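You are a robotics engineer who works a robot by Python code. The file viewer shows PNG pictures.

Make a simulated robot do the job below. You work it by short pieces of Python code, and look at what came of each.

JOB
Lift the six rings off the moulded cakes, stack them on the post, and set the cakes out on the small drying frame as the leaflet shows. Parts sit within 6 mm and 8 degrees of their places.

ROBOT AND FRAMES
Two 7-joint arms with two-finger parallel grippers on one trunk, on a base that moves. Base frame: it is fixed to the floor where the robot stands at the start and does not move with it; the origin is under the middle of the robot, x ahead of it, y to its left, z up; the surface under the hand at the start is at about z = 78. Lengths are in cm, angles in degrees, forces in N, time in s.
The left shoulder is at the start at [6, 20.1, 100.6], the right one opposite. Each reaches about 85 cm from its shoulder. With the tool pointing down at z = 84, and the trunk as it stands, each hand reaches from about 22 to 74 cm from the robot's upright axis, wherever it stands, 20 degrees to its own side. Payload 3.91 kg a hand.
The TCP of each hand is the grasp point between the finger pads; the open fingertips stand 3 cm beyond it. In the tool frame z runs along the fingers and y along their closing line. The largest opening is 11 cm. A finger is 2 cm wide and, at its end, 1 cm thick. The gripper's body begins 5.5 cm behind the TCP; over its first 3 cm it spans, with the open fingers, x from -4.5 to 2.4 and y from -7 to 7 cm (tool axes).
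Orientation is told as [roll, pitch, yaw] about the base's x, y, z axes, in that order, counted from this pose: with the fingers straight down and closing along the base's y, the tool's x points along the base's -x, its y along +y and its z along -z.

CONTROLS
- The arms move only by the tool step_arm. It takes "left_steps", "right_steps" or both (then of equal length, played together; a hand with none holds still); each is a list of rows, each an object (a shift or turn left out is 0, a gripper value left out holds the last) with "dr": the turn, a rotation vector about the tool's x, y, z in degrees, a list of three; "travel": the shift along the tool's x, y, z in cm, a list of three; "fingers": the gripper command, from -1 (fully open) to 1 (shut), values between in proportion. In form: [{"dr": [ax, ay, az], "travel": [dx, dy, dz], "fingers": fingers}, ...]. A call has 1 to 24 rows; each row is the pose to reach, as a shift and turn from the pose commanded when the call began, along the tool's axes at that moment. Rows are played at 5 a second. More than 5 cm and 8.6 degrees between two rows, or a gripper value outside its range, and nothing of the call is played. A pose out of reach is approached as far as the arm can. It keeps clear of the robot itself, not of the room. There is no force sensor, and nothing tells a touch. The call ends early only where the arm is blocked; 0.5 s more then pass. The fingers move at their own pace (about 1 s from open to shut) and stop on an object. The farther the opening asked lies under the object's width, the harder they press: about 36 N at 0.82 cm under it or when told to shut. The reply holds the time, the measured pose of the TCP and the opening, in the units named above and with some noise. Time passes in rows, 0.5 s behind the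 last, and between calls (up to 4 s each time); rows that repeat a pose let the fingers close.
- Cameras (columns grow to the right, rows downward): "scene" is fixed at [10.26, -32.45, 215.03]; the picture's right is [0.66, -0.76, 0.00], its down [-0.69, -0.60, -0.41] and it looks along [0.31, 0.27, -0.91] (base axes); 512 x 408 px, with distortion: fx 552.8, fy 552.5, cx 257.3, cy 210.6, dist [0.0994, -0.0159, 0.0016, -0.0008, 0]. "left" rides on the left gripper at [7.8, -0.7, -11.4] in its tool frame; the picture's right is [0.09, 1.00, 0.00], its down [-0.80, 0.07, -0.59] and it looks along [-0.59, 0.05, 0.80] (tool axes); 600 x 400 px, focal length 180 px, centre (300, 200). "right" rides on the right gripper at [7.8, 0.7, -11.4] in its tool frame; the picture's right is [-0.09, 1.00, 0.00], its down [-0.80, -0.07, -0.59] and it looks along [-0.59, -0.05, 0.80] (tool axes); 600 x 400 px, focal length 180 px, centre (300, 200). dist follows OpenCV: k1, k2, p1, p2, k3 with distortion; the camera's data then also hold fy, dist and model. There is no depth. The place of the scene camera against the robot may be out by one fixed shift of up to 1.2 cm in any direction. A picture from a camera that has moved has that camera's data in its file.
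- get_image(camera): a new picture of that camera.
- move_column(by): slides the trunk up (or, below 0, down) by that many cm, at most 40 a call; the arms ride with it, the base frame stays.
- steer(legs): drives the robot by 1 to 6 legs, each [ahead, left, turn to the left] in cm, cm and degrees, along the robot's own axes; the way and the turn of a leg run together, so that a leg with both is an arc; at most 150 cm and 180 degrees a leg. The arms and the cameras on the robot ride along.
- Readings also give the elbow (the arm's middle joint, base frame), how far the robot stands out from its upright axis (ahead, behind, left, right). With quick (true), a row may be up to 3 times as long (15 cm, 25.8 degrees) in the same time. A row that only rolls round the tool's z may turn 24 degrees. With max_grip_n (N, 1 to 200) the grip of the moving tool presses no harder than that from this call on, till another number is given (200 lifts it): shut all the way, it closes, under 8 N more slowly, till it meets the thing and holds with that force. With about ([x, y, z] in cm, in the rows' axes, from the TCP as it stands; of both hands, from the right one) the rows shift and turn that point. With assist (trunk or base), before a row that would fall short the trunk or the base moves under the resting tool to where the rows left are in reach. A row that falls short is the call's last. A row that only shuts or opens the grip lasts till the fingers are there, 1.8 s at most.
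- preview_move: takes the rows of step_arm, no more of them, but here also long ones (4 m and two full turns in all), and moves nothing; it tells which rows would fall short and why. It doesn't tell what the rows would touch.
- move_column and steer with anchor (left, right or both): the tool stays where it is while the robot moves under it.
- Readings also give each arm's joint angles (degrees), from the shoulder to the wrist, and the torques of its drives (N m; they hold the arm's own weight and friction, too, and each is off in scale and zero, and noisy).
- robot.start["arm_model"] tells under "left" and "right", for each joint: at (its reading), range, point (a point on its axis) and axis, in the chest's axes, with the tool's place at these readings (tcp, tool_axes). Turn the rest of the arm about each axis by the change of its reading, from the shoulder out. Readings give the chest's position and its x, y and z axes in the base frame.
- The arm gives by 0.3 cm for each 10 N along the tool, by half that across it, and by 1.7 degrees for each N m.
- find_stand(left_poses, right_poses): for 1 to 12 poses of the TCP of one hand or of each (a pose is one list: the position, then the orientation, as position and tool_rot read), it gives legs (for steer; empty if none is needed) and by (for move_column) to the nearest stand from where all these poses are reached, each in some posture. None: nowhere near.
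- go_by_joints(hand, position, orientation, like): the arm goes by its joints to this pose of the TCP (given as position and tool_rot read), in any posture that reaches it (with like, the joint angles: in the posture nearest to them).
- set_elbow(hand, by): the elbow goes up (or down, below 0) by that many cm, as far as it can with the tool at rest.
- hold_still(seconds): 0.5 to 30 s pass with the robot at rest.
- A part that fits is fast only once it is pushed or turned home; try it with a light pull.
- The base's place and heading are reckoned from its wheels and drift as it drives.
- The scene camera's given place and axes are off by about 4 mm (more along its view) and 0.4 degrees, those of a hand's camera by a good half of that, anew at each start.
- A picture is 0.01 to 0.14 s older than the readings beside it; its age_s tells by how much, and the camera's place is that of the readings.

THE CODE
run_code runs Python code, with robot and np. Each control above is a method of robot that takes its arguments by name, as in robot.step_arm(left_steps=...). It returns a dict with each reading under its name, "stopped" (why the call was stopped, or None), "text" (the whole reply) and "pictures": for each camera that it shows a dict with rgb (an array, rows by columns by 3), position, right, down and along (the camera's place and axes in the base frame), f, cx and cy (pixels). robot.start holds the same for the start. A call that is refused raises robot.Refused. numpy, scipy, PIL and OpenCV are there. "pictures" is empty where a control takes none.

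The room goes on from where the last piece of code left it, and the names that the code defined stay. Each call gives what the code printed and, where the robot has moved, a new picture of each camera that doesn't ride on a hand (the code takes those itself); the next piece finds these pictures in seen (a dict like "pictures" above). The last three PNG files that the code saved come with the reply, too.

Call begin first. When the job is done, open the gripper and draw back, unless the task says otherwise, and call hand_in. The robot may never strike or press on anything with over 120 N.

Request:
begin()

```text
The code runs in /workdir/runs/start0.
t: 0.0
left_position: [33.96, 35.25, 103.35]
left_tool_rot: [0.0, 0.1, 0.0]
left_opening: 11.02
left_joint angles: [7.8, -3.3, -4.3, 105.6, -20.6, 74.3, -7.0]
left_joint torques: [-1.7, -5.43, 2.23, -5.87, 0.08, -0.01, 0.07]
left_elbow: [4.26, 31.63, 132.43]
right_position: [37.75, -0.13, 109.41]
right_tool_rot: [0.0, 0.1, 0.0]
right_opening: 11.0
right_joint angles: [-45.6, 23.2, -4.5, 86.2, -13.2, 84.3, 44.1]
right_joint torques: [-3.29, -9.52, 1.15, -6.9, 0.04, 0.01, -0.18]
right_elbow: [15.31, -21.85, 133.06]
trunk travel left (down, up): [-45.0, 14.0]
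robot x, y, heading: [-0.12, -0.04, 0.0]
stands out: [43.0, 28.7, 42.2, 29.8]
chest position: [0.12, 0.13, 100.56]
chest axes: [[1.0, 0.0, -0.0012], [0.0, 1.0, -0.0007], [0.0012, 0.0007, 1.0]]
at 0 s; pictures: scene
```

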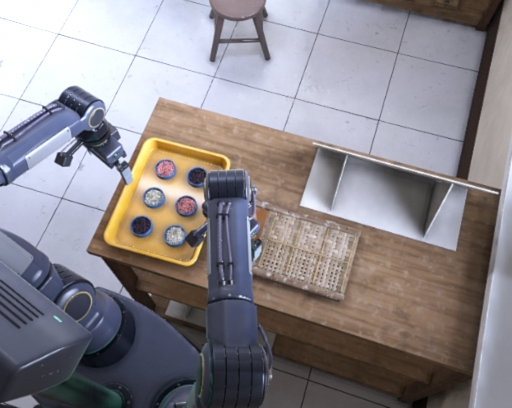

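```python
from PIL import Image
import cv2
print(robot.start.keys())
def save(p,name,scale=2):
    im=Image.fromarray(np.asarray(p['rgb']).astype(np.uint8))
    im=im.resize((im.width*scale,im.height*scale),Image.LANCZOS); im.save(name)
L=robot.get_image(camera='left'); R=robot.get_image(camera='right'); S=robot.get_image(camera='scene')
print(L['text'])
for n,r in (('left',L),('right',R),('scene',S)):
    p=r['pictures'][n]
    print({k:v for k,v in p.items() if k!='rgb'})
    save(p,n+'.png',2 if n!='scene' else 3)
print(robot.start['arm_model'])
```

```text
dict_keys(['stopped', 'text', 't', 'left_position', 'left_tool_rot', 'left_opening', 'left_joint angles', 'left_joint torques', 'left_elbow', 'right_position', 'right_tool_rot', 'right_opening', 'right_joint angles', 'right_joint torques', 'right_elbow', 'trunk travel left (down, up)', 'robot x, y, heading', 'stands out', 'chest position', 'chest axes', 'pictures', 'arm_model'])
taken
{'position': array([ 26.31,  34.61, 114.73]), 'right': array([-9.020e-02,  9.959e-01, -9.000e-04]), 'down': array([0.8024, 0.0731, 0.5922]), 'along': array([ 0.5899,  0.0527, -0.8058]), 'f': 179.5, 'cx': 300.0, 'cy': 200.0, 'age_s': 0.044}
{'position': array([ 29.88,   0.6 , 120.96]), 'right': array([ 0.0878,  0.9961, -0.0031]), 'down': array([ 0.8015, -0.0688,  0.5939]), 'along': array([ 0.5914, -0.0546, -0.8045]), 'f': 179.5, 'cx': 300.0, 'cy': 200.0, 'age_s': 0.041}
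{'position': array([ 10.26, -32.45, 215.03]), 'right': array([ 0.6551, -0.7555,  0.    ]), 'down': array([-0.6895, -0.598 , -0.4086]), 'along': array([ 0.3087,  0.2677, -0.9127]), 'f': 552.8, 'cx': 257.3, 'cy': 210.6, 'fy': 552.5, 'dist': array([ 0.0994, -0.0159,  0.0016, -0.0008,  0.    ]), 'model': 'radial', 'age_s': 0.027}
{'left': {'at': [7.82, -3.28, -4.28, 105.62, -20.63, 74.29, -7.04], 'range': [[-129.0, 129.0], [-84.0, 118.0], [-147.0, 147.0], [2.0, 152.0], [-164.0, 164.0], [-115.0, 115.0], [-172.0, 172.0]], 'point': [[5.9, 14.56, -15.08], [5.88, 20.07, 0.04], [5.3, 23.46, 9.58], [3.93, 31.37, 31.84], [13.47, 32.55, 29.15], [33.75, 35.05, 23.43], [33.76, 35.06, 16.43]], 'axis': [[-0.0011, 0.3422, 0.9396], [-0.1356, 0.9309, -0.3392], [0.0577, -0.3343, -0.9407], [-0.209, 0.9173, -0.3389], [-0.9557, -0.1182, 0.2696], [-0.1226, 0.9925, 0.0005], [-0.0011, -0.0007, 1.0]], 'slides': [False, False, False, False, False, False, False], 'tcp': [33.77, 35.07, 2.93], 'tool_axes': [[-1.0, -0.0001, -0.0011], [-0.0001, 1.0, 0.0007], [0.0011, 0.0007, -1.0]]}, 'right': {'at': [-45.58, 23.17, -4.51, 86.23, -13.23, 84.28, 44.12], 'range': [[-129.0, 129.0], [-84.0, 118.0], [-147.0, 147.0], [2.0, 152.0], [-164.0, 164.0], [-115.0, 115.0], [-172.0, 172.0]], 'point': [[5.9, -14.69, -15.1], [5.88, -20.21, 0.01], [8.66, -20.74, 9.75], [15.15, -21.97, 32.47], [22.28, -15.05, 31.49], [37.44, -0.35, 29.41], [37.45, -0.34, 22.41]], 'axis': [[0.0011, 0.3436, -0.9391], [-0.7146, 0.6572, 0.2396], [0.2743, -0.0519, 0.9603], [-0.6617, 0.7144, 0.2276], [0.7143, 0.6929, -0.0981], [-0.6963, 0.7178, -0.0001], [0.0011, 0.001, -1.0]], 'slides': [False, False, False, False, False, False, False], 'tcp': [37.46, -0.33, 8.91], 'tool_axes': [[-1.0, -0.0002, -0.0011], [-0.0002, 1.0, 0.001], [0.0011, 0.001, -1.0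]]}}
at 0 s; pictures: left.png, right.png, scene.png
```

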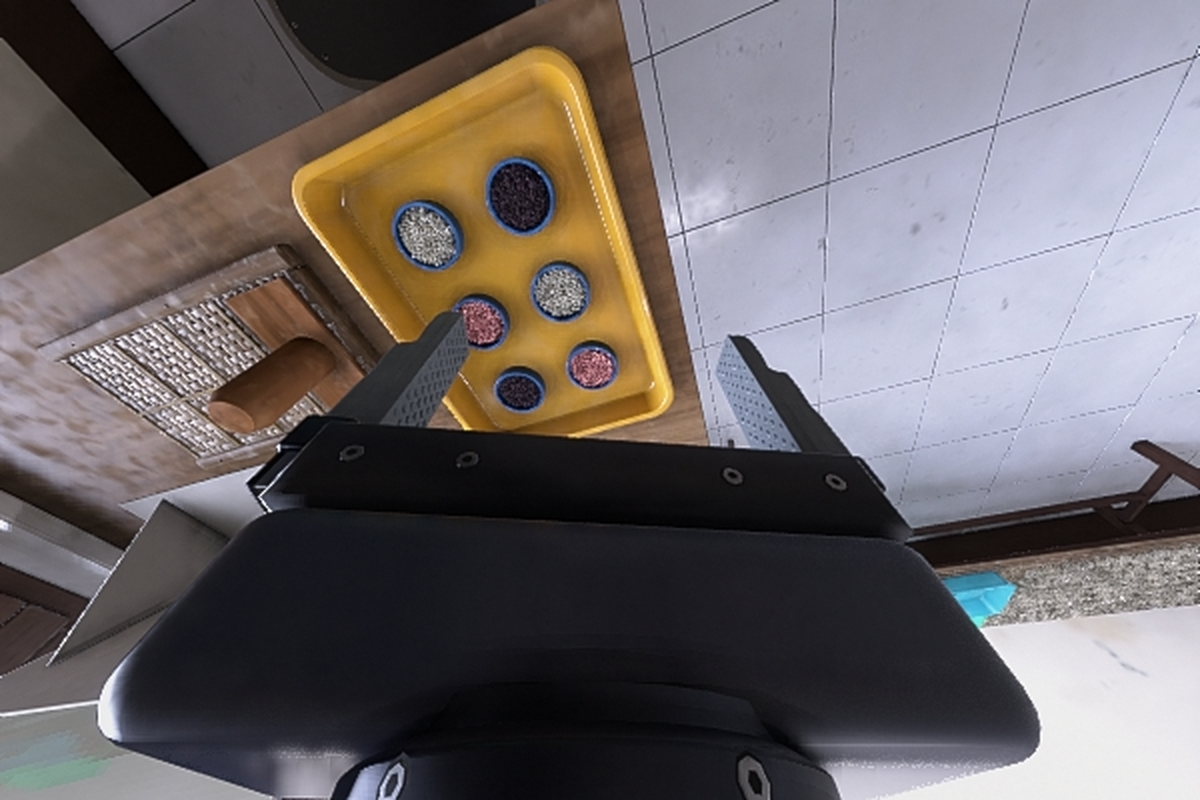

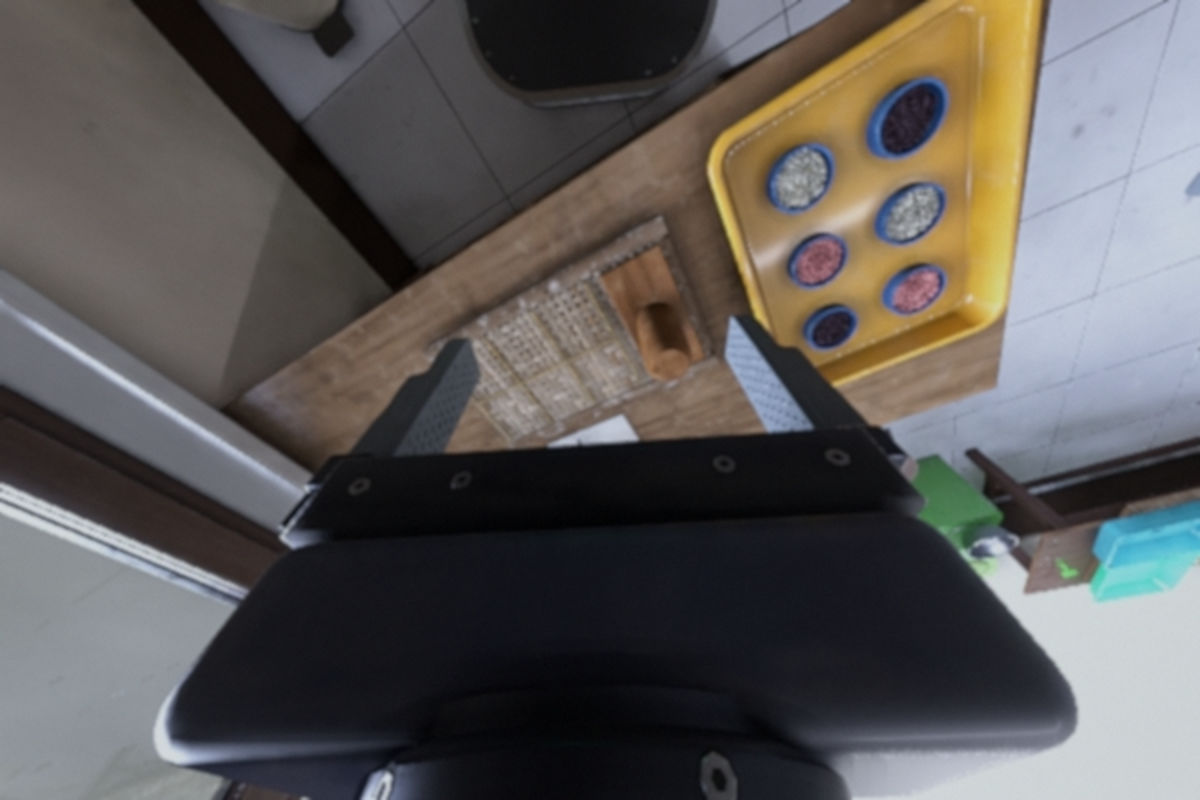

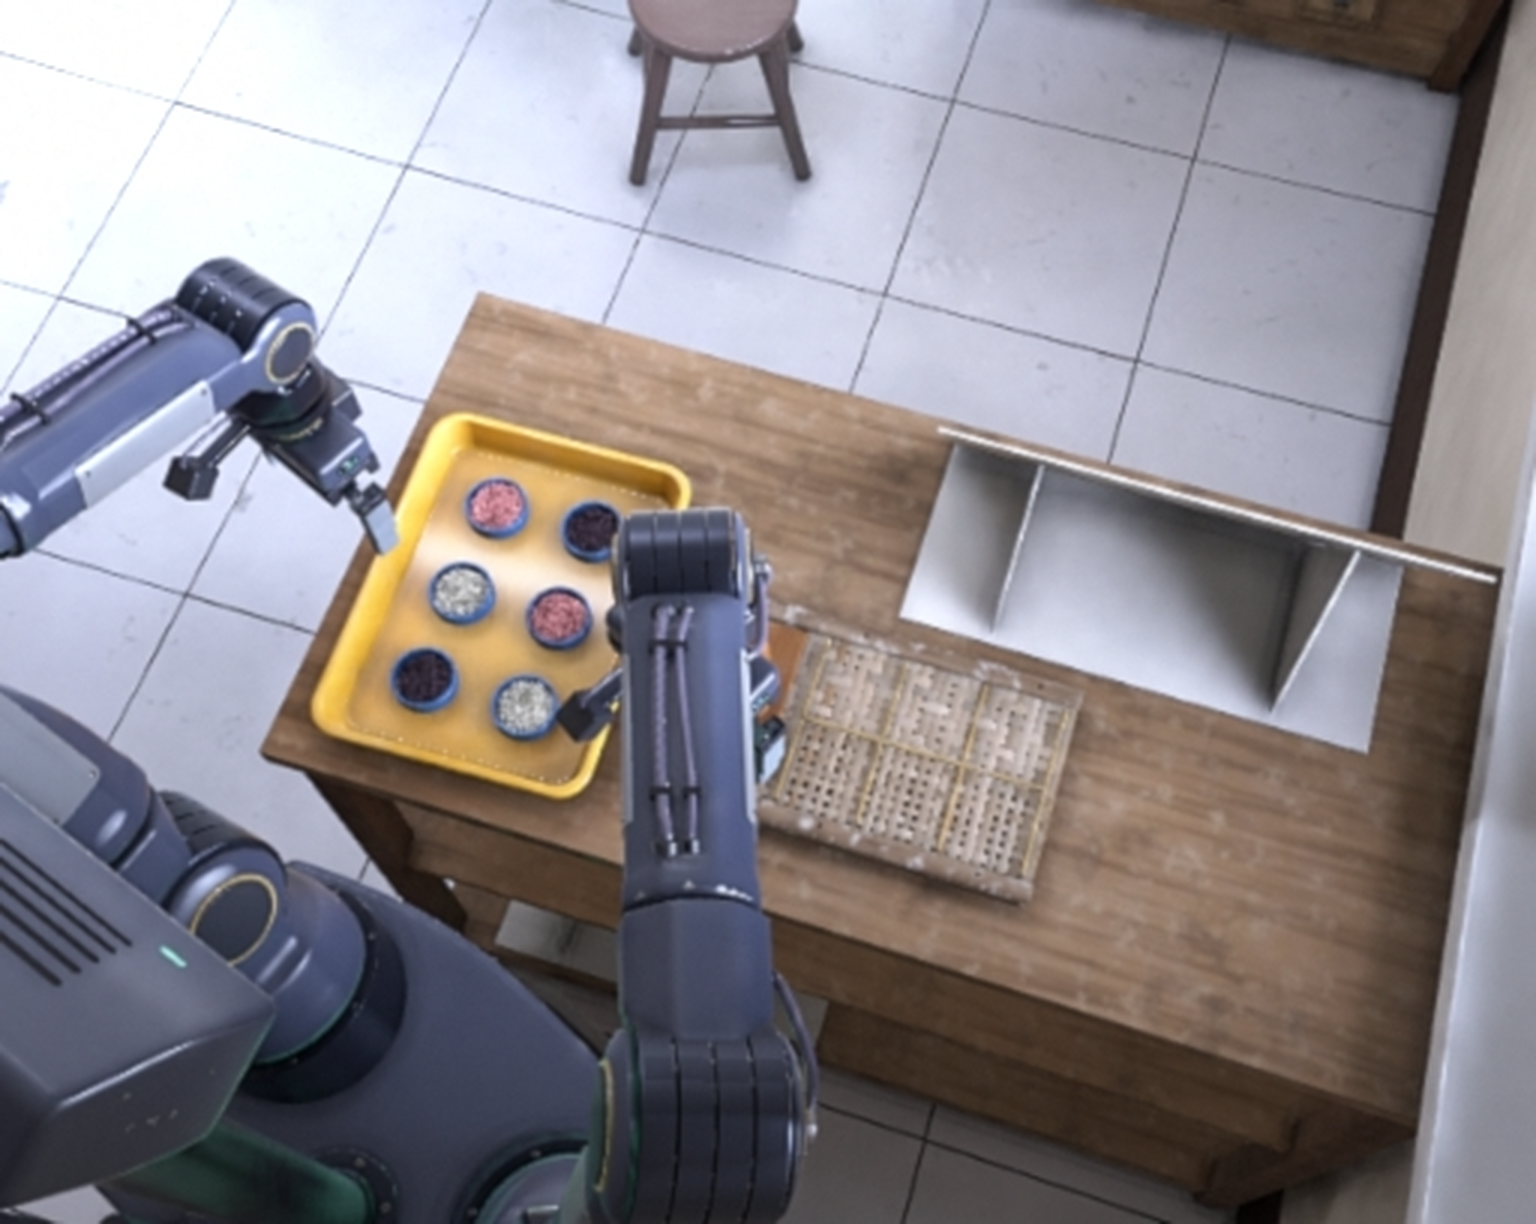

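```python
from scipy.spatial.transform import Rotation as Rot
def ray(p,u,v):
    if 'dist' in p and p['dist'] is not None:
        K=np.array([[p['f'],0,p['cx']],[0,p.get('fy',p['f']),p['cy']],[0,0,1]])
        x,y=cv2.undistortPoints(np.array([[[u,v]]],float),K,np.array(p['dist'],float))[0,0]
    else:
        x=(u-p['cx'])/p['f']; y=(v-p['cy'])/p['f']
    d=np.array(p['along'])+x*np.array(p['right'])+y*np.array(p['down'])
    return np.array(p['position'],float), d/np.linalg.norm(d)
def onz(p,u,v,z):
    o,d=ray(p,u,v); return o+d*(z-o[2])/d[2]
def proj(p,P):
    P=np.atleast_2d(np.array(P,float))-np.array(p['position'])
    M=np.array([p['right'],p['down'],p['along']]); c=P@M.T
    x=c[:,0]/c[:,2]; y=c[:,1]/c[:,2]
    if 'dist' in p and p['dist'] is not None:
        k1,k2,p1,p2,k3=p['dist']; r2=x*x+y*y; g=1+k1*r2+k2*r2**2+k3*r2**3
        x,y=x*g+2*p1*x*y+p2*(r2+2*x*x), y*g+p1*(r2+2*y*y)+2*p2*x*y
    return np.c_[p['cx']+p['f']*x, p['cy']+p.get('fy',p['f'])*y]
def tri(obs):
    A=np.zeros((3,3));b=np.zeros(3)
    rs=[ray(*o) for o in obs]
    for o,d in rs:
        M=np.eye(3)-np.outer(d,d);A+=M;b+=M@o
    P=np.linalg.solve(A,b)
    return P,[round(float(np.linalg.norm(np.cross(P-o,d))),2) for o,d in rs]
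np.set_printoptions(precision=2,suppress=True,linewidth=150)
S0=S['pictures']['scene'];L0=L['pictures']['left'];R0=R['pictures']['right']
c={'A':((425,680),(520,196),(908,117)),'B':((525,707),(428,235),(800,177)),'C':((462,593),(560,291),(911,212)),'D':((559,618),(480,322),(818,260)),'E':((497,508),(592,365),(915,289)),'F':((592,531),(519,388),(830,327))}
for k,(s,l,r) in c.items():
    print(k,tri([(S0,s[0]/3,s[1]/3),(L0,l[0]/2,l[1]/2),(R0,r[0]/2,r[1]/2)]))
for n,(u,v) in dict(t1=(480,293),t2=(262,752),t3=(1415,1125),t4=(1500,575),b1=(900,618),b2=(1368,750),b3=(955,447),b4=(1402,568),f1=(1030,900),f2=(1082,693)).items():
    print(n,onz(S0,u/3,v/3,78))
print('post top',tri([(L0,229/2,415/2),(R0,669/2,364/2)]))
for z in (90,100,105,110): print(z,onz(S0,940/3,430/3,z),onz(S0,1495/3,580/3,z))
```

```text
A (array([31.55, 27.85, 79.63]), [1.19, 0.57, 0.66])
B (array([35.5 , 19.42, 79.29]), [1.13, 0.48, 0.7])
C (array([39.7 , 31.59, 79.19]), [1.19, 0.52, 0.75])
D (array([43.8 , 23.3 , 79.02]), [1.05, 0.42, 0.78])
E (array([48.21, 35.59, 78.82]), [1.09, 0.46, 0.82])
F (array([52.32, 27.14, 78.72]), [0.93, 0.5, 0.75])
t1 [65.47 53.64 78.  ]
t2 [18.99 33.7  78.  ]
t3 [ 57.67 -58.08  78.  ]
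t4 [104.01 -38.27  78.  ]
b1 [65.27 -0.15 78.  ]
b2 [ 82.01 -38.65  78.  ]
b3 [82.58  7.21 78.  ]
b4 [ 98.98 -31.36  78.  ]
f1 [ 52.17 -24.82  78.  ]
f2 [ 70.15 -16.95  78.  ]
post top (array([47.82,  5.49, 91.42]), [0.08, 0.08])
90 [76.73  5.79 90.  ] [ 95.14 -37.69  90.  ]
100 [ 71.41   2.73 100.  ] [ 88.35 -37.28 100.  ]
105 [ 68.75   1.2  105.  ] [ 84.96 -37.07 105.  ]
110 [ 66.1   -0.33 110.  ] [ 81.57 -36.86 110.  ]
at 0 s; pictures: none, as the robot has not moved
```

```python
import time
RZ0=np.diag([-1.,1,-1])
def rpy2R(r): return Rot.from_euler('xyz',r,degrees=True).as_matrix()@RZ0
def R2rpy(M): return Rot.from_matrix(M@RZ0).as_euler('xyz',degrees=True)
st=dict(robot.start)
def upd(r):
    global st
    for k,v in r.items():
        if k not in('pictures',): st[k]=v
    return r
def pose(h): return np.array(st[h+'_position'],float), rpy2R(st[h+'_tool_rot'])
def brief(h=None):
    for k in ([h] if h else ['left','right']):
        print(k,st[k+'_position'],st[k+'_tool_rot'],'open',st[k+'_opening'],'q',st[k+'_joint angles'],'elb',st[k+'_elbow'])
    print('t',st['t'],'base',st['robot x, y, heading'],'trunk',st['trunk travel left (down, up)'],'stopped',st['stopped'])
def mkrows(p0,M0,way,step=3.0,astep=7.0):
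    rows=[];pa,Ma=p0,M0
    for (p,M) in way:
        p=np.array(p,float)
        rv=Rot.from_matrix(Ma.T@M).as_rotvec()
        n=max(1,int(np.ceil(np.linalg.norm(p-pa)/step)),int(np.ceil(np.degrees(np.linalg.norm(rv))/astep)))
        for i in range(1,n+1):
            rows.append((pa+(p-pa)*i/n, Ma@Rot.from_rotvec(rv*i/n).as_matrix()))
        pa,Ma=p,M
    return rows
def rel(p0,M0,p,M,f=None):
    d={'travel':[float(x) for x in M0.T@(p-p0)],'dr':[float(x) for x in Rot.from_matrix(M0.T@M).as_rotvec(degrees=True)]}
    if f is not None: d['fingers']=float(f)
    return d
def prev(h,way):
    p0,M0=pose(h)
    r=robot.preview_move(**{h+'_steps':[rel(p0,M0,np.array(p,float),M) for p,M in way]})
    print(r['text']); return r
TH=23.0
fw=np.array([np.cos(np.radians(TH)),np.sin(np.radians(TH)),0]); lf=np.array([-fw[1],fw[0],0])
print('stool',onz(S0,637/3,182/3,0),onz(S0,803/3,178/3,0),onz(S0,795/3,48/3,0),onz(S0,636/3,50/3,0))
print('cabinet',onz(S0,1440/3,90/3,0),onz(S0,1110/3,0,0))
print('table leg',onz(S0,460/3,930/3,0))
print('base front',onz(R0,600/2,100/2,20),onz(R0,600/2,100/2,30),onz(S0,590/3,1050/3,30))
r=robot.find_stand(left_poses=[[31.5,27.9,82,0,0,0],[52,27,82,0,0,0],[48,35,82,0,0,0],[47.8,5.5,96,0,0,0],[64,-15,83,0,0,0],[55,-19,83,0,0,0]]);print(r['text'])
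```

```text
stool [128.61  98.81   0.  ] [146.71  79.25   0.  ] [166.1   97.57  -0.  ] [148.38 117.21   0.  ]
cabinet [226.8   11.92   0.  ] [208.26  63.99   0.  ]
table leg [24.09 33.43  0.  ]
base front [23.8   0.82 20.  ] [24.4  0.8 30. ] [22.11  4.06 30.  ]
legs: [[7.5, -22.5, 0.0]]
by: 0.0
at 0 s; pictures: scene
```

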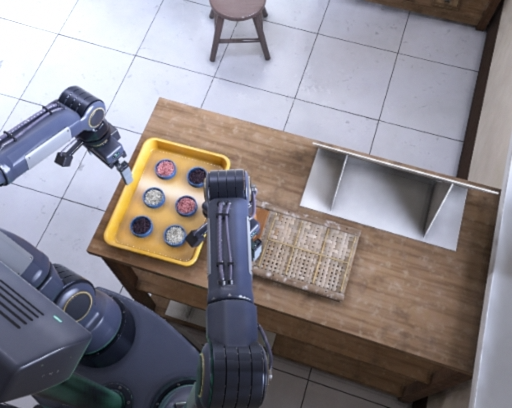

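```python
def move(h,way,fingers=None,step=3.0,astep=7.0,hold=0,verbose=True,start=None,**kw):
    p0,M0=pose(h) if start is None else start
    rows=mkrows(p0,M0,way,step,astep)
    rows+= [rows[-1]]*hold
    while rows:
        ch,rows=rows[:24],rows[24:]
        r=upd(robot.step_arm(**{h+'_steps':[rel(p0,M0,p,M,fingers) for p,M in ch]},**kw))
        p0,M0=ch[-1]
        pm,Mm=pose(h)
        err=np.linalg.norm(pm-p0)
        if r['stopped'] or err>1.0:
            print('!! stopped',r['stopped'],'err',err); print(r['text']); break
    if verbose: brief(h)
    return r
shots={}
def snap(cam,name=None,scale=2,write=True):
    r=robot.get_image(camera=cam); p=r['pictures'][cam]
    p=dict(p)
    if cam!='scene': p['tcp']=pose(cam)
    if name:
        shots[name]=p
        if write: save(p,name+'.png',scale)
    return p
def crop(p,box,name,scale=6):
    im=Image.fromarray(np.asarray(p['rgb']).astype(np.uint8)).crop(box)
    im.resize((im.width*scale,im.height*scale),Image.BICUBIC).save(name)
r=move('right',[((28,-24,112),rpy2R([0,0,0]))])
print(r['text']); print(r['pictures'].keys())
p=snap('scene','s1',write=False); crop(p,(80,110,400,320),'s1.png',4)
```

```text
right [27.87, -24.1, 112.08] [-0.1, 0.1, 0.0] open 11.0 q [-34.4, -14.3, -12.4, 106.4, -21.6, 95.3, 22.1] elb [-1.19, -35.46, 129.74]
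t 2.9 base [-0.12, -0.04, 0.0] trunk [-45.0, 14.0] stopped None
t: 2.9
left_position: [33.95, 35.19, 103.34]
left_tool_rot: [-0.1, 0.1, 0.0]
left_opening: 11.02
left_joint angles: [7.8, -3.2, -4.3, 105.5, -20.6, 74.4, -7.1]
left_joint torques: [-1.68, -5.57, 2.22, -5.89, 0.08, 0.01, 0.07]
left_elbow: [4.22, 31.72, 132.09]
right_position: [27.87, -24.1, 112.08]
right_tool_rot: [-0.1, 0.1, 0.0]
right_opening: 11.0
right_joint angles: [-34.4, -14.3, -12.4, 106.4, -21.6, 95.3, 22.1]
right_joint torques: [-1.62, -0.02, 2.06, -6.95, 0.03, 0.09, -0.09]
right_elbow: [-1.19, -35.46, 129.74]
right joints allow a turn about the tool's z of: [160.0, -220.0]
trunk travel left (down, up): [-45.0, 14.0]
robot x, y, heading: [-0.12, -0.04, 0.0]
stands out: [38.5, 28.7, 42.2, 43.2]
chest position: [0.12, 0.05, 100.56]
chest axes: [[1.0, 0.0, -0.0007], [0.0, 1.0, -0.0001], [0.0007, 0.0001, 1.0]]
dict_keys([])
at 3 s; pictures: scene, s1.png
```

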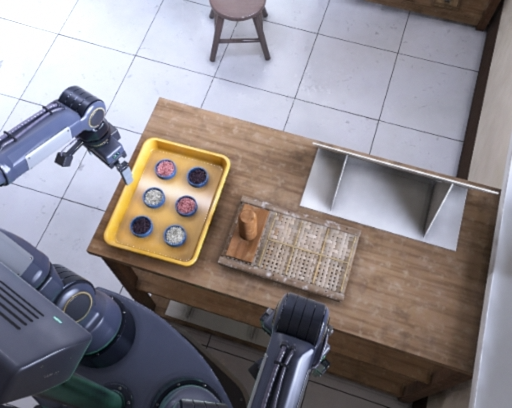

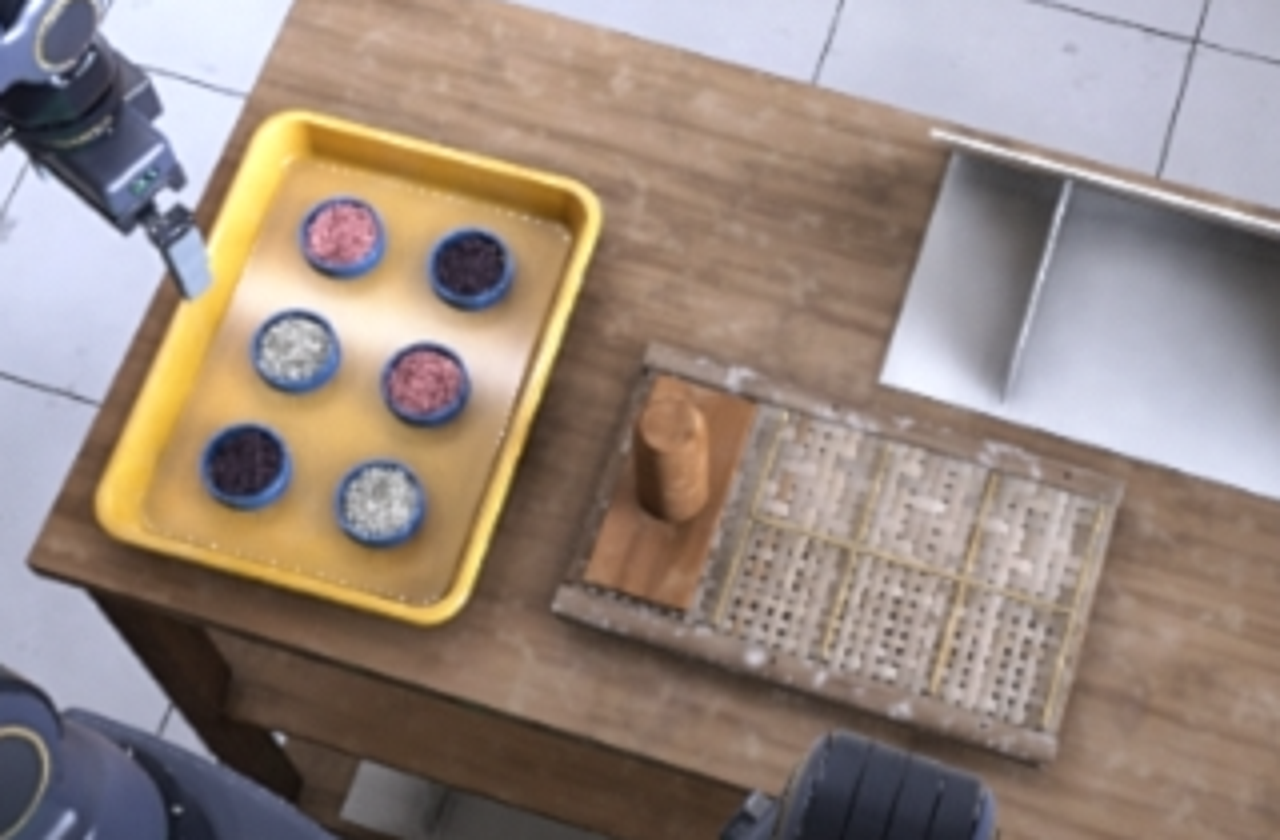

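```python
r=upd(robot.steer(legs=[[8.0,-23.0,0]])); print(r['text'])
p=snap('left','l1')
```

```text
t: 5.0
left_position: [41.9, 12.09, 103.32]
left_tool_rot: [0.0, 0.1, 0.1]
left_opening: 11.02
left_joint angles: [7.8, -3.2, -4.3, 105.6, -20.6, 74.4, -7.0]
left_joint torques: [-1.73, -5.12, 2.21, -6.05, 0.08, 0.0, 0.06]
left_elbow: [11.84, 8.49, 132.31]
right_position: [36.02, -47.16, 112.07]
right_tool_rot: [0.0, 0.1, 0.1]
right_opening: 11.0
right_joint angles: [-34.5, -14.2, -12.4, 106.4, -21.6, 95.3, 22.1]
right_joint torques: [-0.99, 0.54, 1.97, -6.55, 0.02, 0.02, -0.16]
right_elbow: [7.26, -58.93, 129.75]
trunk travel left (down, up): [-45.0, 14.0]
robot x, y, heading: [7.81, -23.44, 0.0]
stands out: [38.5, 28.7, 42.1, 43.3]
chest position: [8.13, -23.04, 100.58]
chest axes: [[1.0, 0.0008, -0.0008], [-0.0008, 1.0, 0.0001], [0.0008, -0.0001, 1.0]]
at 5 s; pictures: scene, l1.png
```

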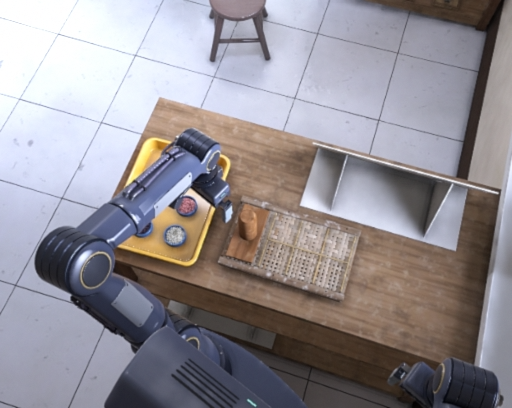

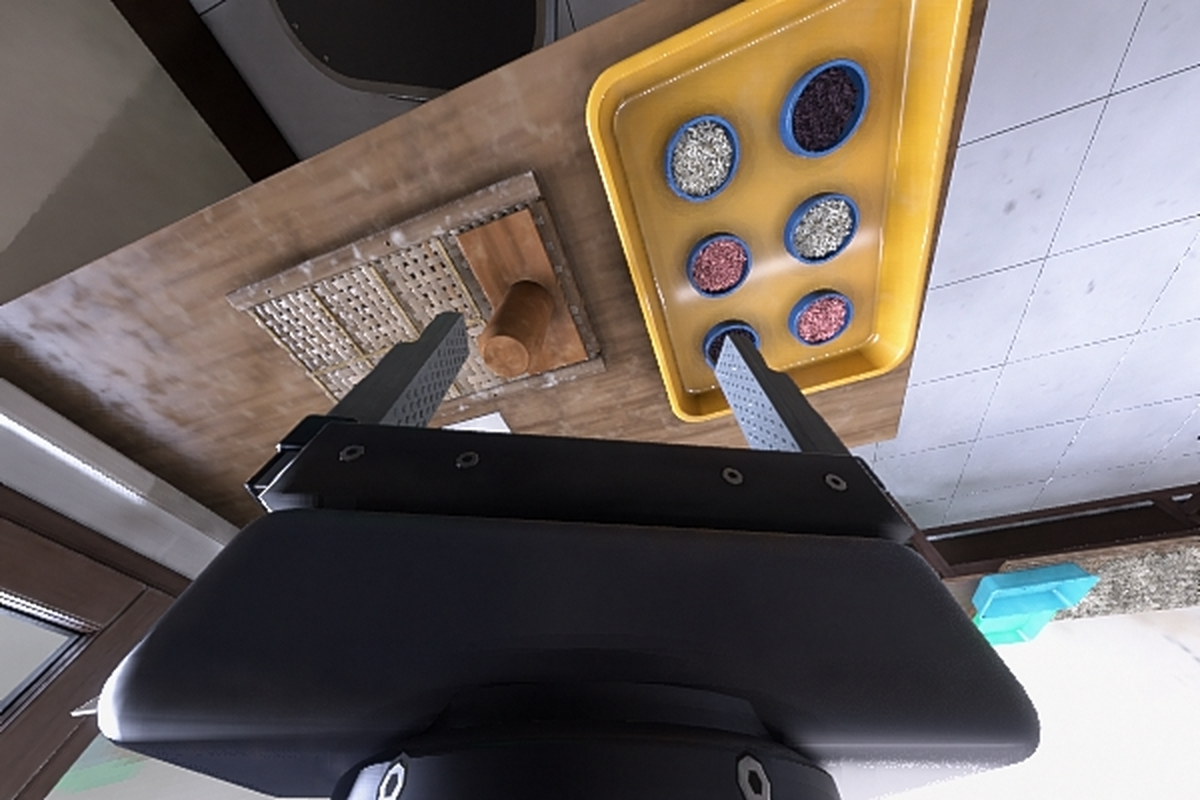

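```python
r=upd(robot.move_column(by=13.5)); brief()
for pos,rp in [((72,-10,110),[0,0,-157]),((74,-10,110),[0,0,-157]),((76,-10,111),[0,-10,-157])]:
    prev('left',[((50,5,116),rpy2R([0,0,-80])),((60,-3,116),rpy2R([0,0,-157])),(pos,rpy2R(rp))])
```

```text
left [41.98, 12.14, 116.77] [-0.1, 0.2, 0.1] open 11.02 q [7.7, -3.2, -4.5, 105.6, -20.6, 74.3, -7.1] elb [12.22, 8.53, 145.56]
right [36.0, -47.25, 125.44] [0.0, 0.1, 0.0] open 11.0 q [-34.5, -14.2, -12.5, 106.5, -21.6, 95.2, 22.1] elb [6.96, -58.87, 143.37]
t 7.2 base [7.81, -23.42, 0.1] trunk [-58.5, 0.5] stopped None
every row is in reach
every row is in reach
left hand would fall short: row 3 (row 3: joint 4 at its end (1 is at the shoulder); short by 2.9 cm and 2.0 degrees; no clear posture reaches the last pose from here; it does with the base 10.0 cm ahead and 0.0 to the left; it does with the tool turned by [12.0, -28.0, 0.0] degrees about the base axes; with assist the robot looks for a place from which the rows are in reach)
at 7 s; pictures: scene
```

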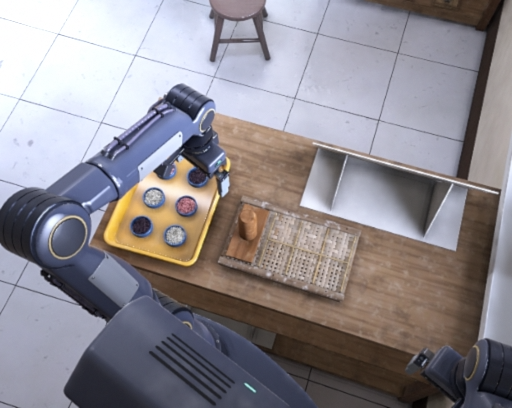

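```python
move('left',[((70,6,116),rpy2R([0,0,-80]))])
p=snap('left','l2')
move('left',[((72,-6,116),rpy2R([0,0,-140]))])
p=snap('left','l3')
```

```text
left [69.68, 5.9, 116.16] [-0.1, 0.1, -80.1] open 11.02 q [3.4, 46.5, 7.9, 41.9, -25.9, 92.4, -79.1] elb [38.5, 6.49, 135.59]
t 10.8 base [7.81, -23.42, 0.0] trunk [-58.5, 0.5] stopped None
left [72.24, -5.95, 116.1] [0.0, 0.1, -140.1] open 11.02 q [-5.8, 55.6, 15.9, 33.4, -32.7, 96.6, -127.1] elb [41.69, 1.49, 132.86]
t 13.1 base [7.81, -23.42, 0.1] trunk [-58.5, 0.5] stopped None
at 13 s; pictures: scene, l2.png, l3.png
```

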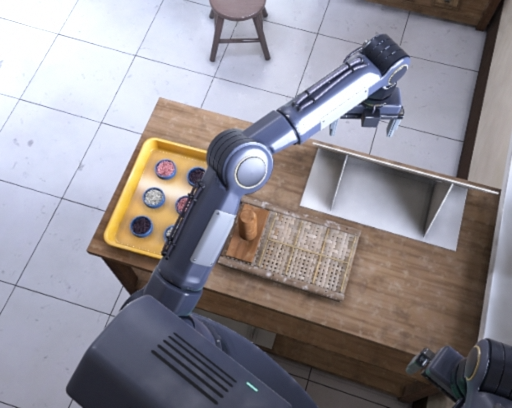

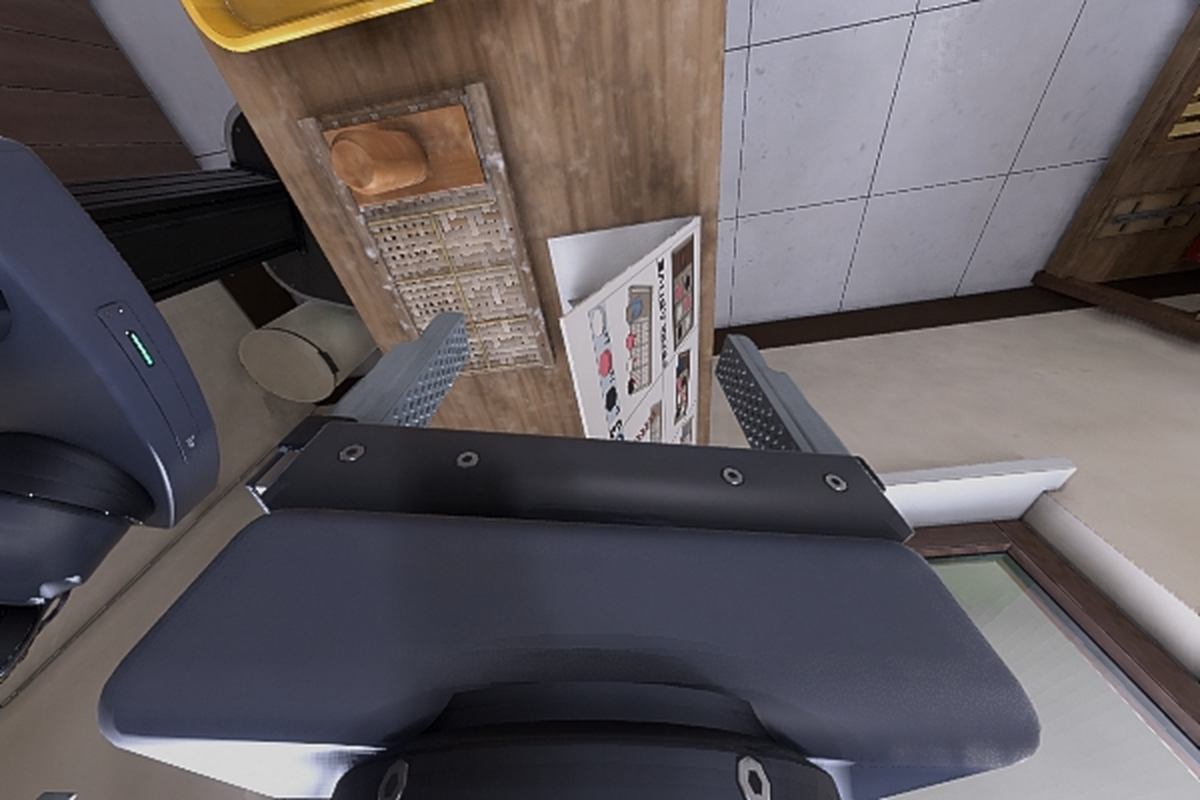

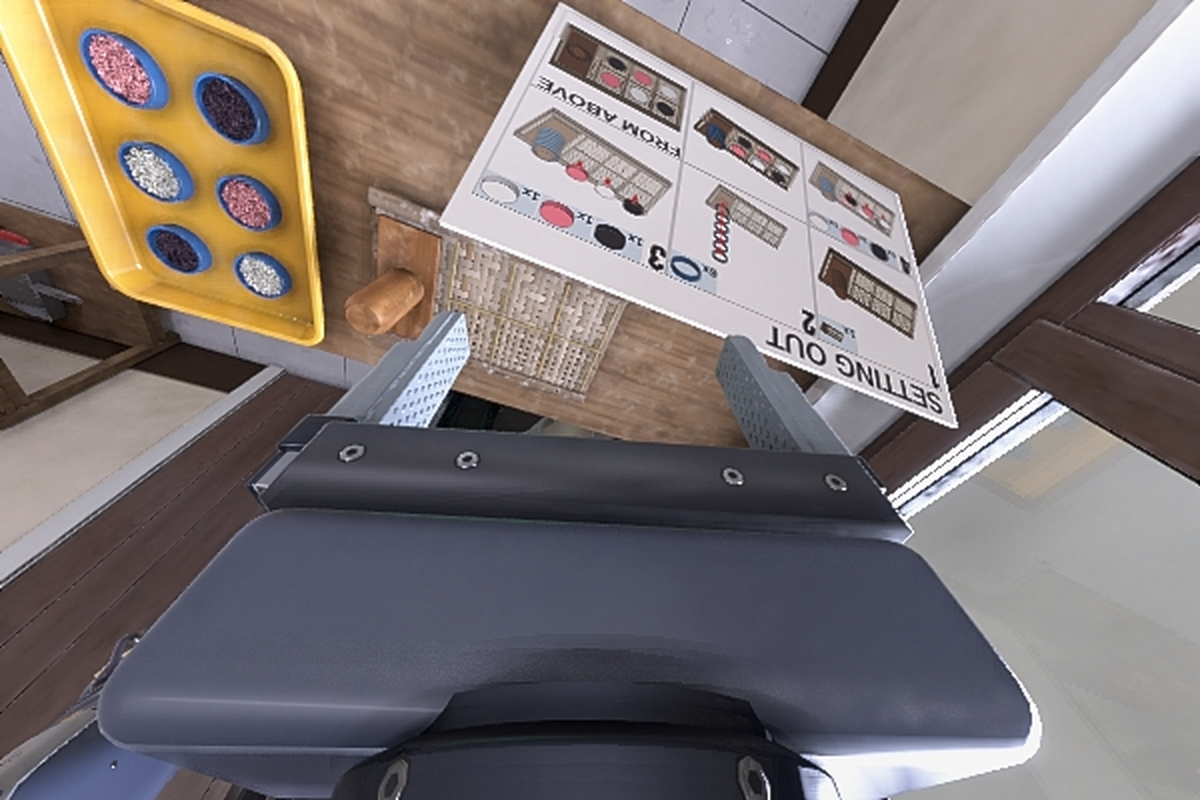

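```python
l2,l3=shots['l2'],shots['l3']
TLc=tri([(l2,560/2,318/2),(l3,440/2,221/2)]);BLc=tri([(l2,699/2,216/2),(l3,560/2,3/2)])
print(TLc,BLc)
print(onz(l3,957/2,428/2,TLc[0][2]),onz(l3,897/2,193/2,BLc[0][2]))
def rect(p,quad,W,H,name):
    Hm=cv2.getPerspectiveTransform(np.float32(quad),np.float32([[0,0],[W,0],[W,H],[0,H]]))
    out=cv2.warpPerspective(np.asarray(p['rgb']).astype(np.uint8),Hm,(W,H),flags=cv2.INTER_CUBIC)
    Image.fromarray(out).save(name); return out
rect(l3,np.array([[957,428],[440,221],[560,3],[897,193]])/2-0.25,1400,1000,'leaf.png');
```

```text
(array([ 67.84,   3.23, 104.36]), [0.28, 0.28]) (array([81.75,  9.12, 78.53]), [0.29, 0.29])
[ 84.91 -36.05 104.36] [ 98.7  -29.29  78.53]
at 13 s; pictures: leaf.png
```

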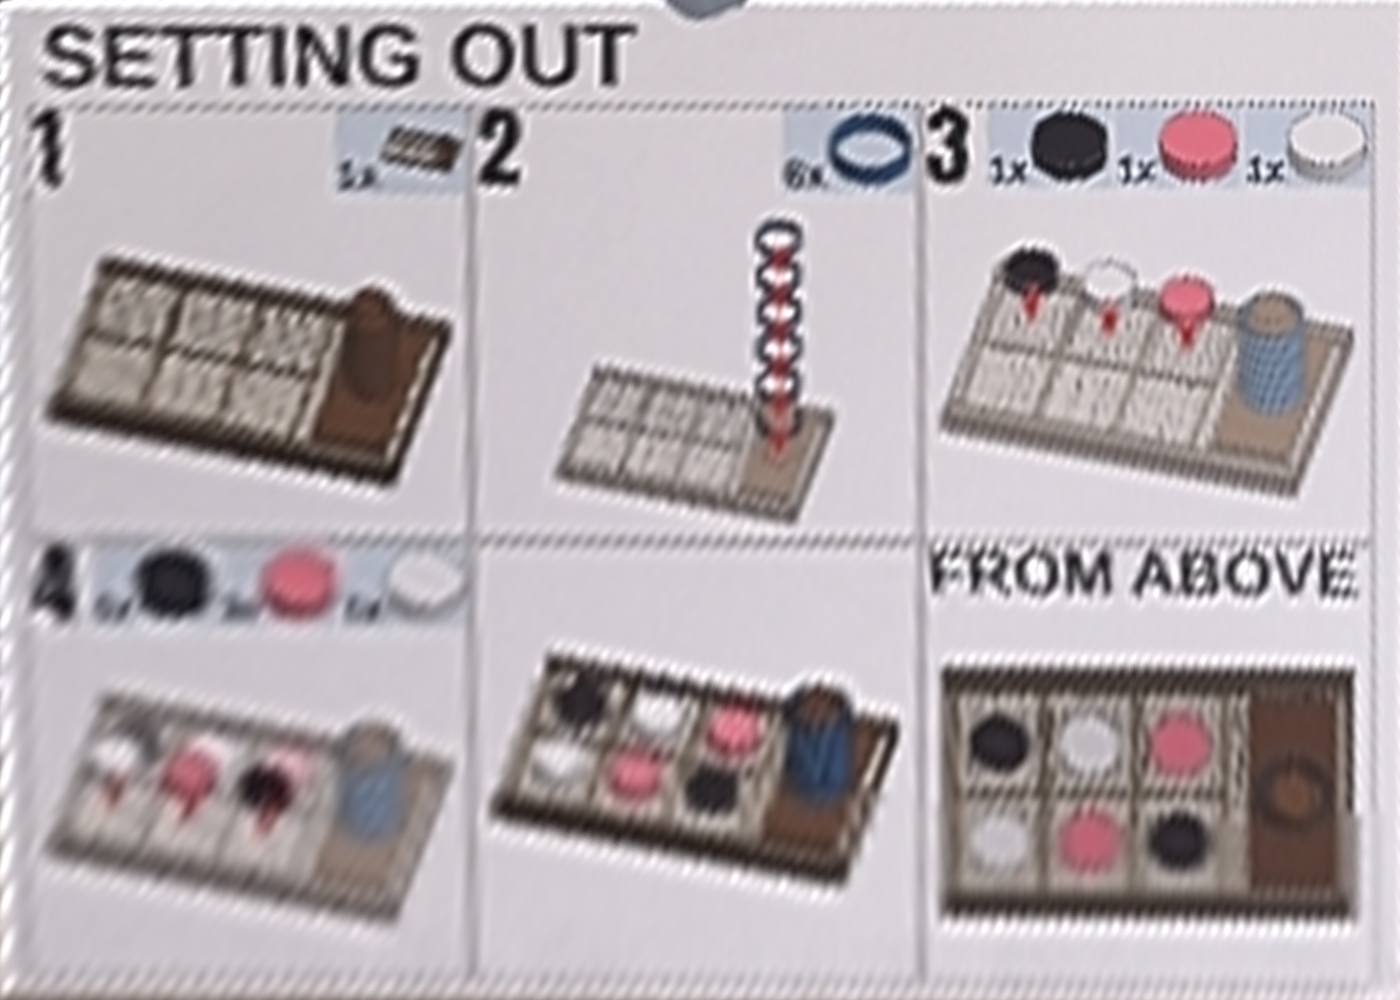

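```python
def leafquad(p):
    return proj(p,[[84.91,-36.05,104.36],TLc[0],BLc[0],[98.7,-29.29,78.53]])
outs=[]
for i,pos in enumerate([(74,-4,111),(74,-5.3,110.5),(73.5,-8,110.5),(74,-2.5,110.5)]):
    move('left',[(pos,rpy2R([0,0,-150]))],step=2,verbose=False)
    p=snap('left','lf%d'%i,write=(i==0))
    outs.append(rect(p,leafquad(p),1400,1000,'/tmp/x.png'))
brief('left')
box=(880,500,1400,1000)
ref=cv2.cvtColor(outs[0],cv2.COLOR_RGB2GRAY)[500:,880:].astype(np.float32)
acc=[outs[0][500:,880:].astype(np.float32)]
for o in outs[1:]:
    g=cv2.cvtColor(o,cv2.COLOR_RGB2GRAY)[500:,880:].astype(np.float32)
    W=np.eye(2,3,dtype=np.float32)
    try:
        _,W=cv2.findTransformECC(ref,g,W,cv2.MOTION_AFFINE,(3,100,1e-5),None,15)
        acc.append(cv2.warpAffine(o[500:,880:].astype(np.float32),W,(520,500),flags=cv2.INTER_CUBIC+cv2.WARP_INVERSE_MAP))
    except Exception as e: print(e)
Image.fromarray(np.clip(np.mean(acc,0),0,255).astype(np.uint8)).resize((1040,1000),Image.BICUBIC).save('above.png')
Image.fromarray(outs[2]).save('leaf.png')
```

```text
left [73.95, -2.27, 110.32] [0.3, -0.2, -149.9] open 11.02 q [-0.2, 59.2, 16.2, 34.0, -33.3, 91.0, -140.3] elb [43.0, 2.87, 130.37]
t 17.0 base [7.81, -23.42, 0.0] trunk [-58.5, 0.5] stopped None
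at 17 s; pictures: scene, x.png, above.png, leaf.png
```

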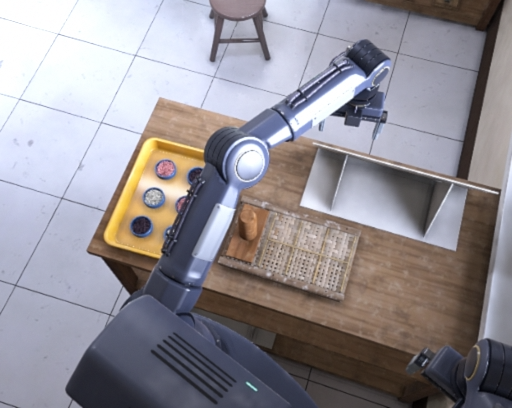

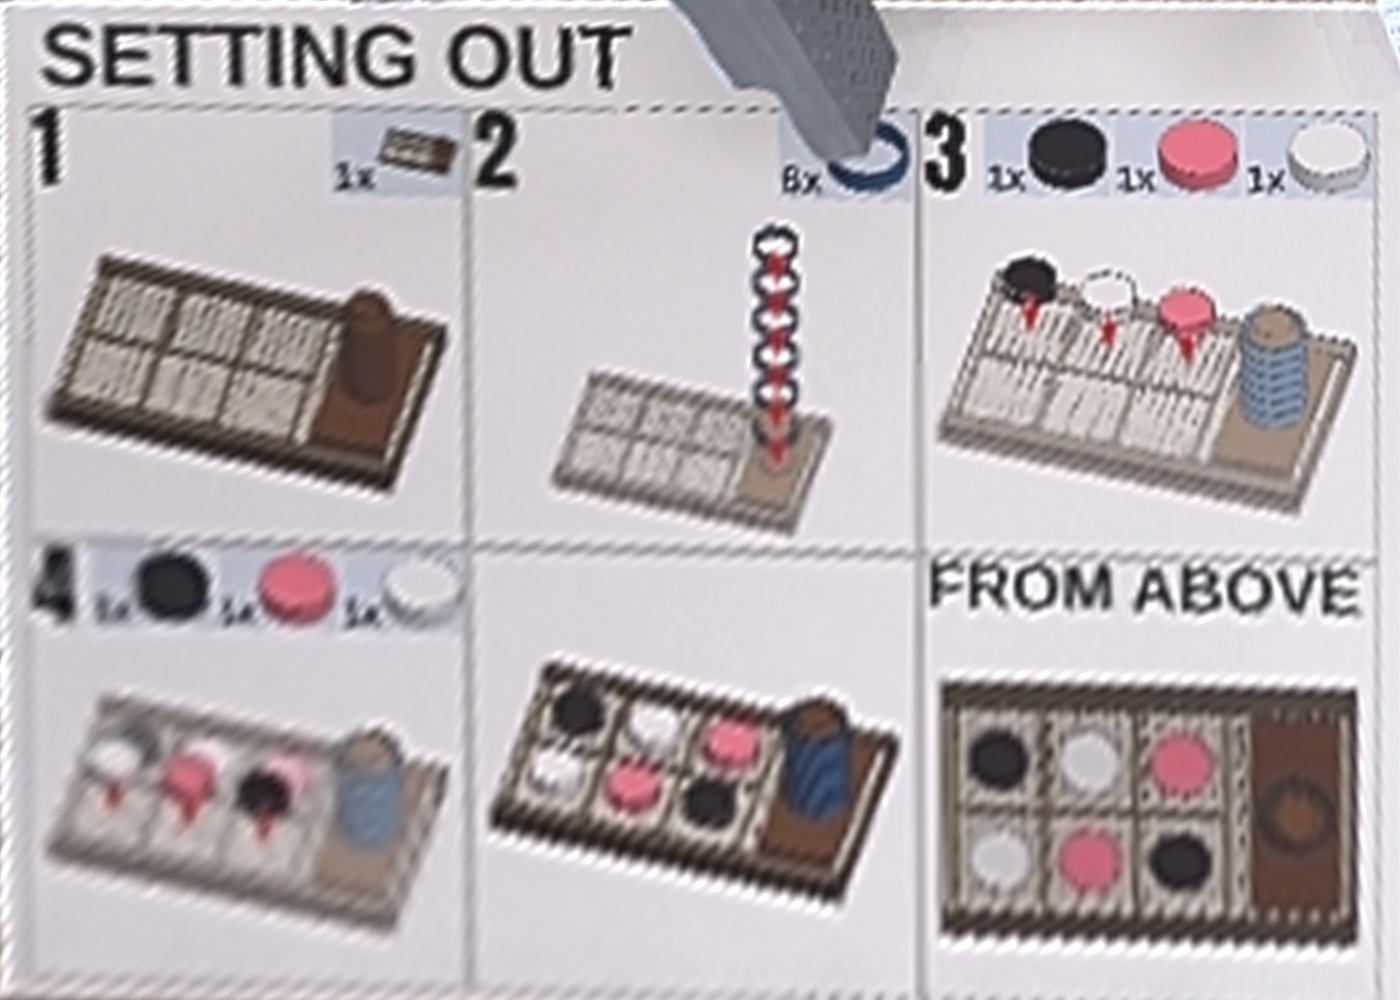

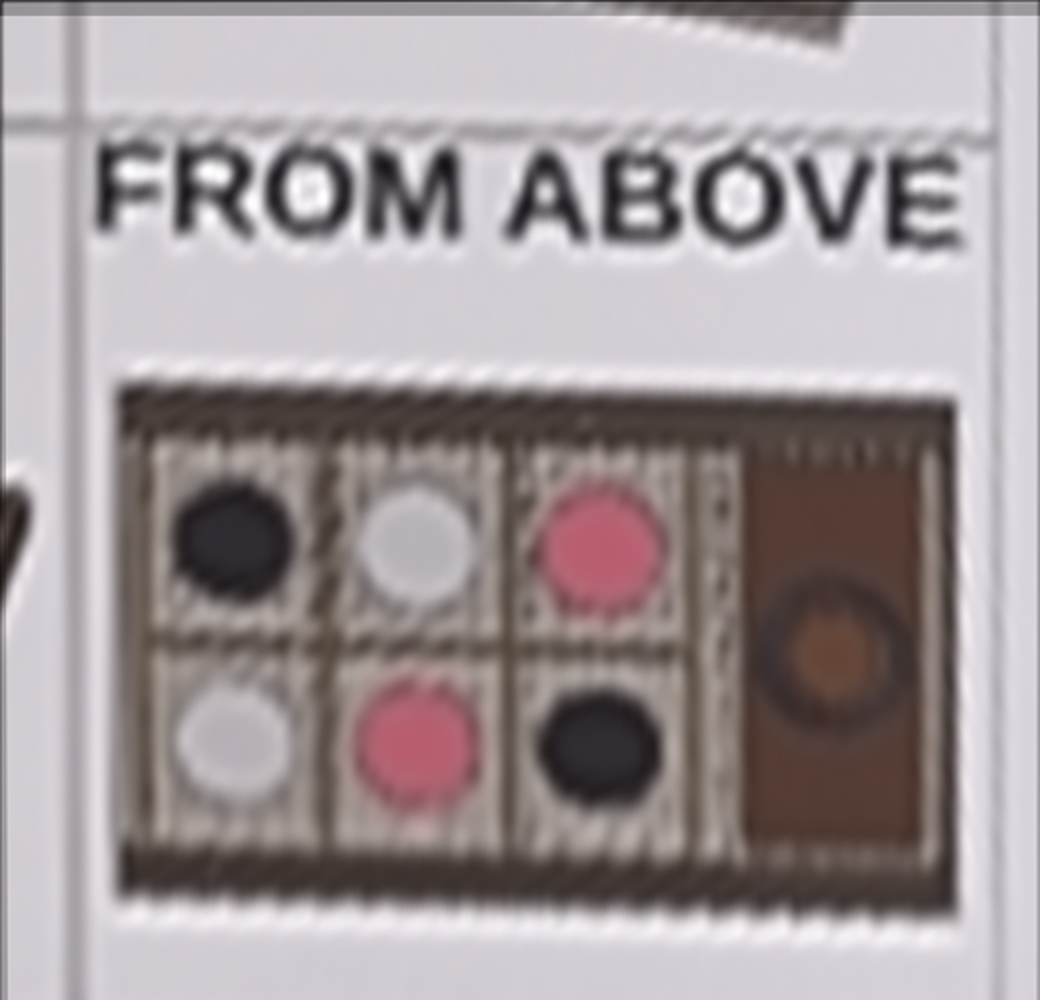

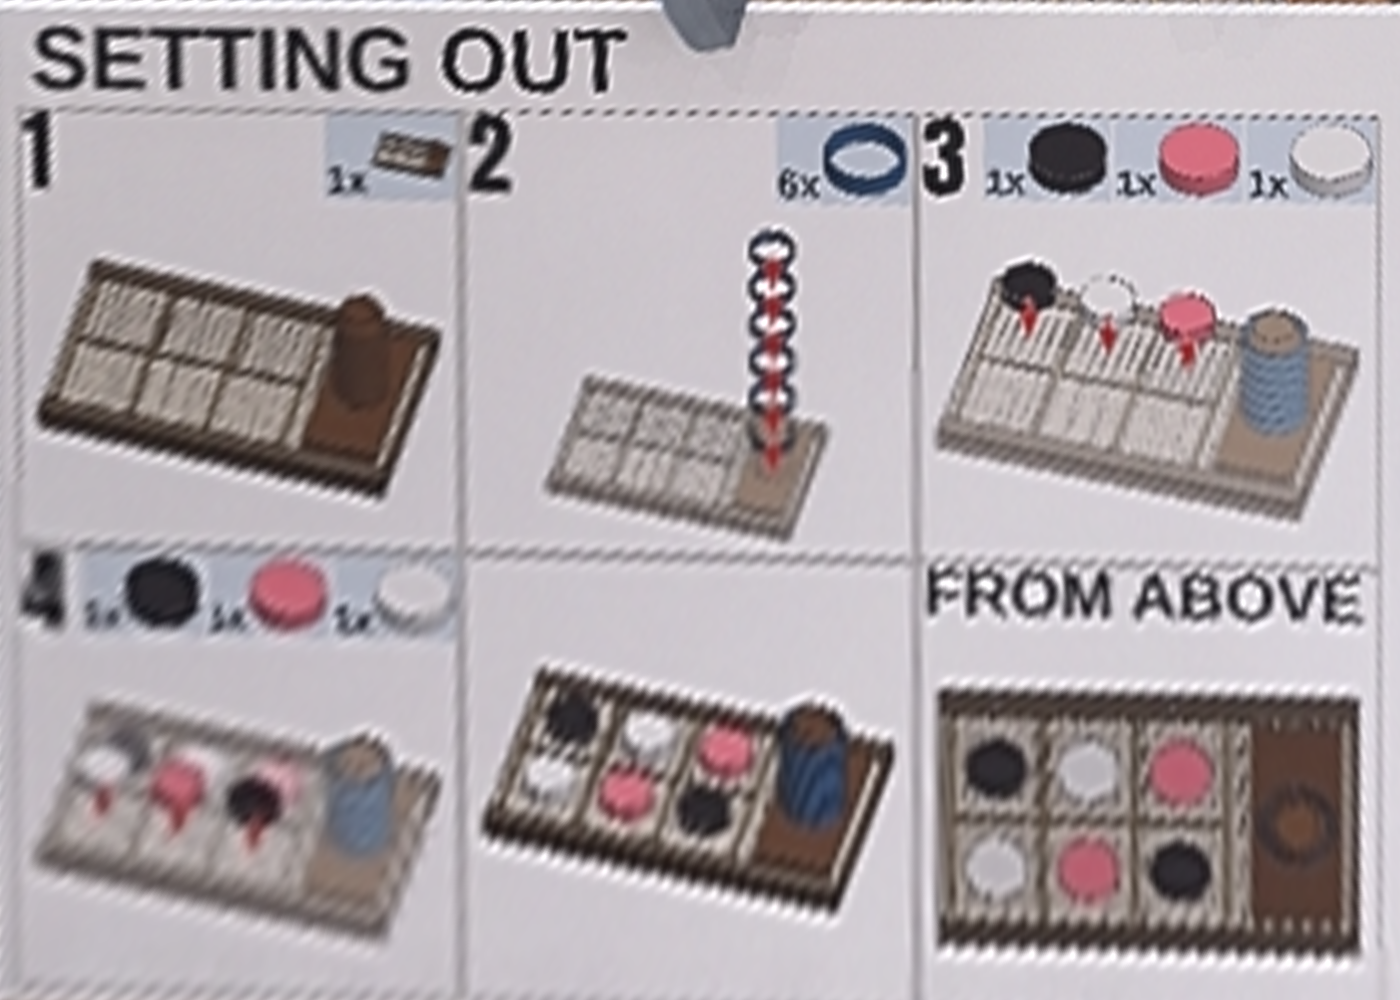

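```python
move('left',[((70,0,116),rpy2R([0,0,-140])),((56,-4,116),rpy2R([0,0,-60])),((54,-8,112),rpy2R([0,0,23]))])
r=upd(robot.move_column(by=-13.0)); brief('left')
robot.hold_still(seconds=0.5)
p=snap('left','f1')
```

```text
left [54.1, -8.14, 112.0] [0.1, -0.1, 23.4] open 11.02 q [-24.0, 25.4, -10.9, 93.8, -16.3, 66.9, 44.4] elb [27.37, 1.83, 144.93]
t 23.2 base [7.81, -23.42, 0.1] trunk [-58.5, 0.5] stopped None
left [54.18, -8.19, 99.05] [0.2, 0.0, 23.2] open 11.02 q [-22.3, 25.3, -8.7, 93.7, -17.2, 67.4, 44.9] elb [27.43, 2.48, 131.83]
t 25.3 base [7.81, -23.42, 0.0] trunk [-45.5, 13.5] stopped None
at 26 s; pictures: scene, f1.png
```

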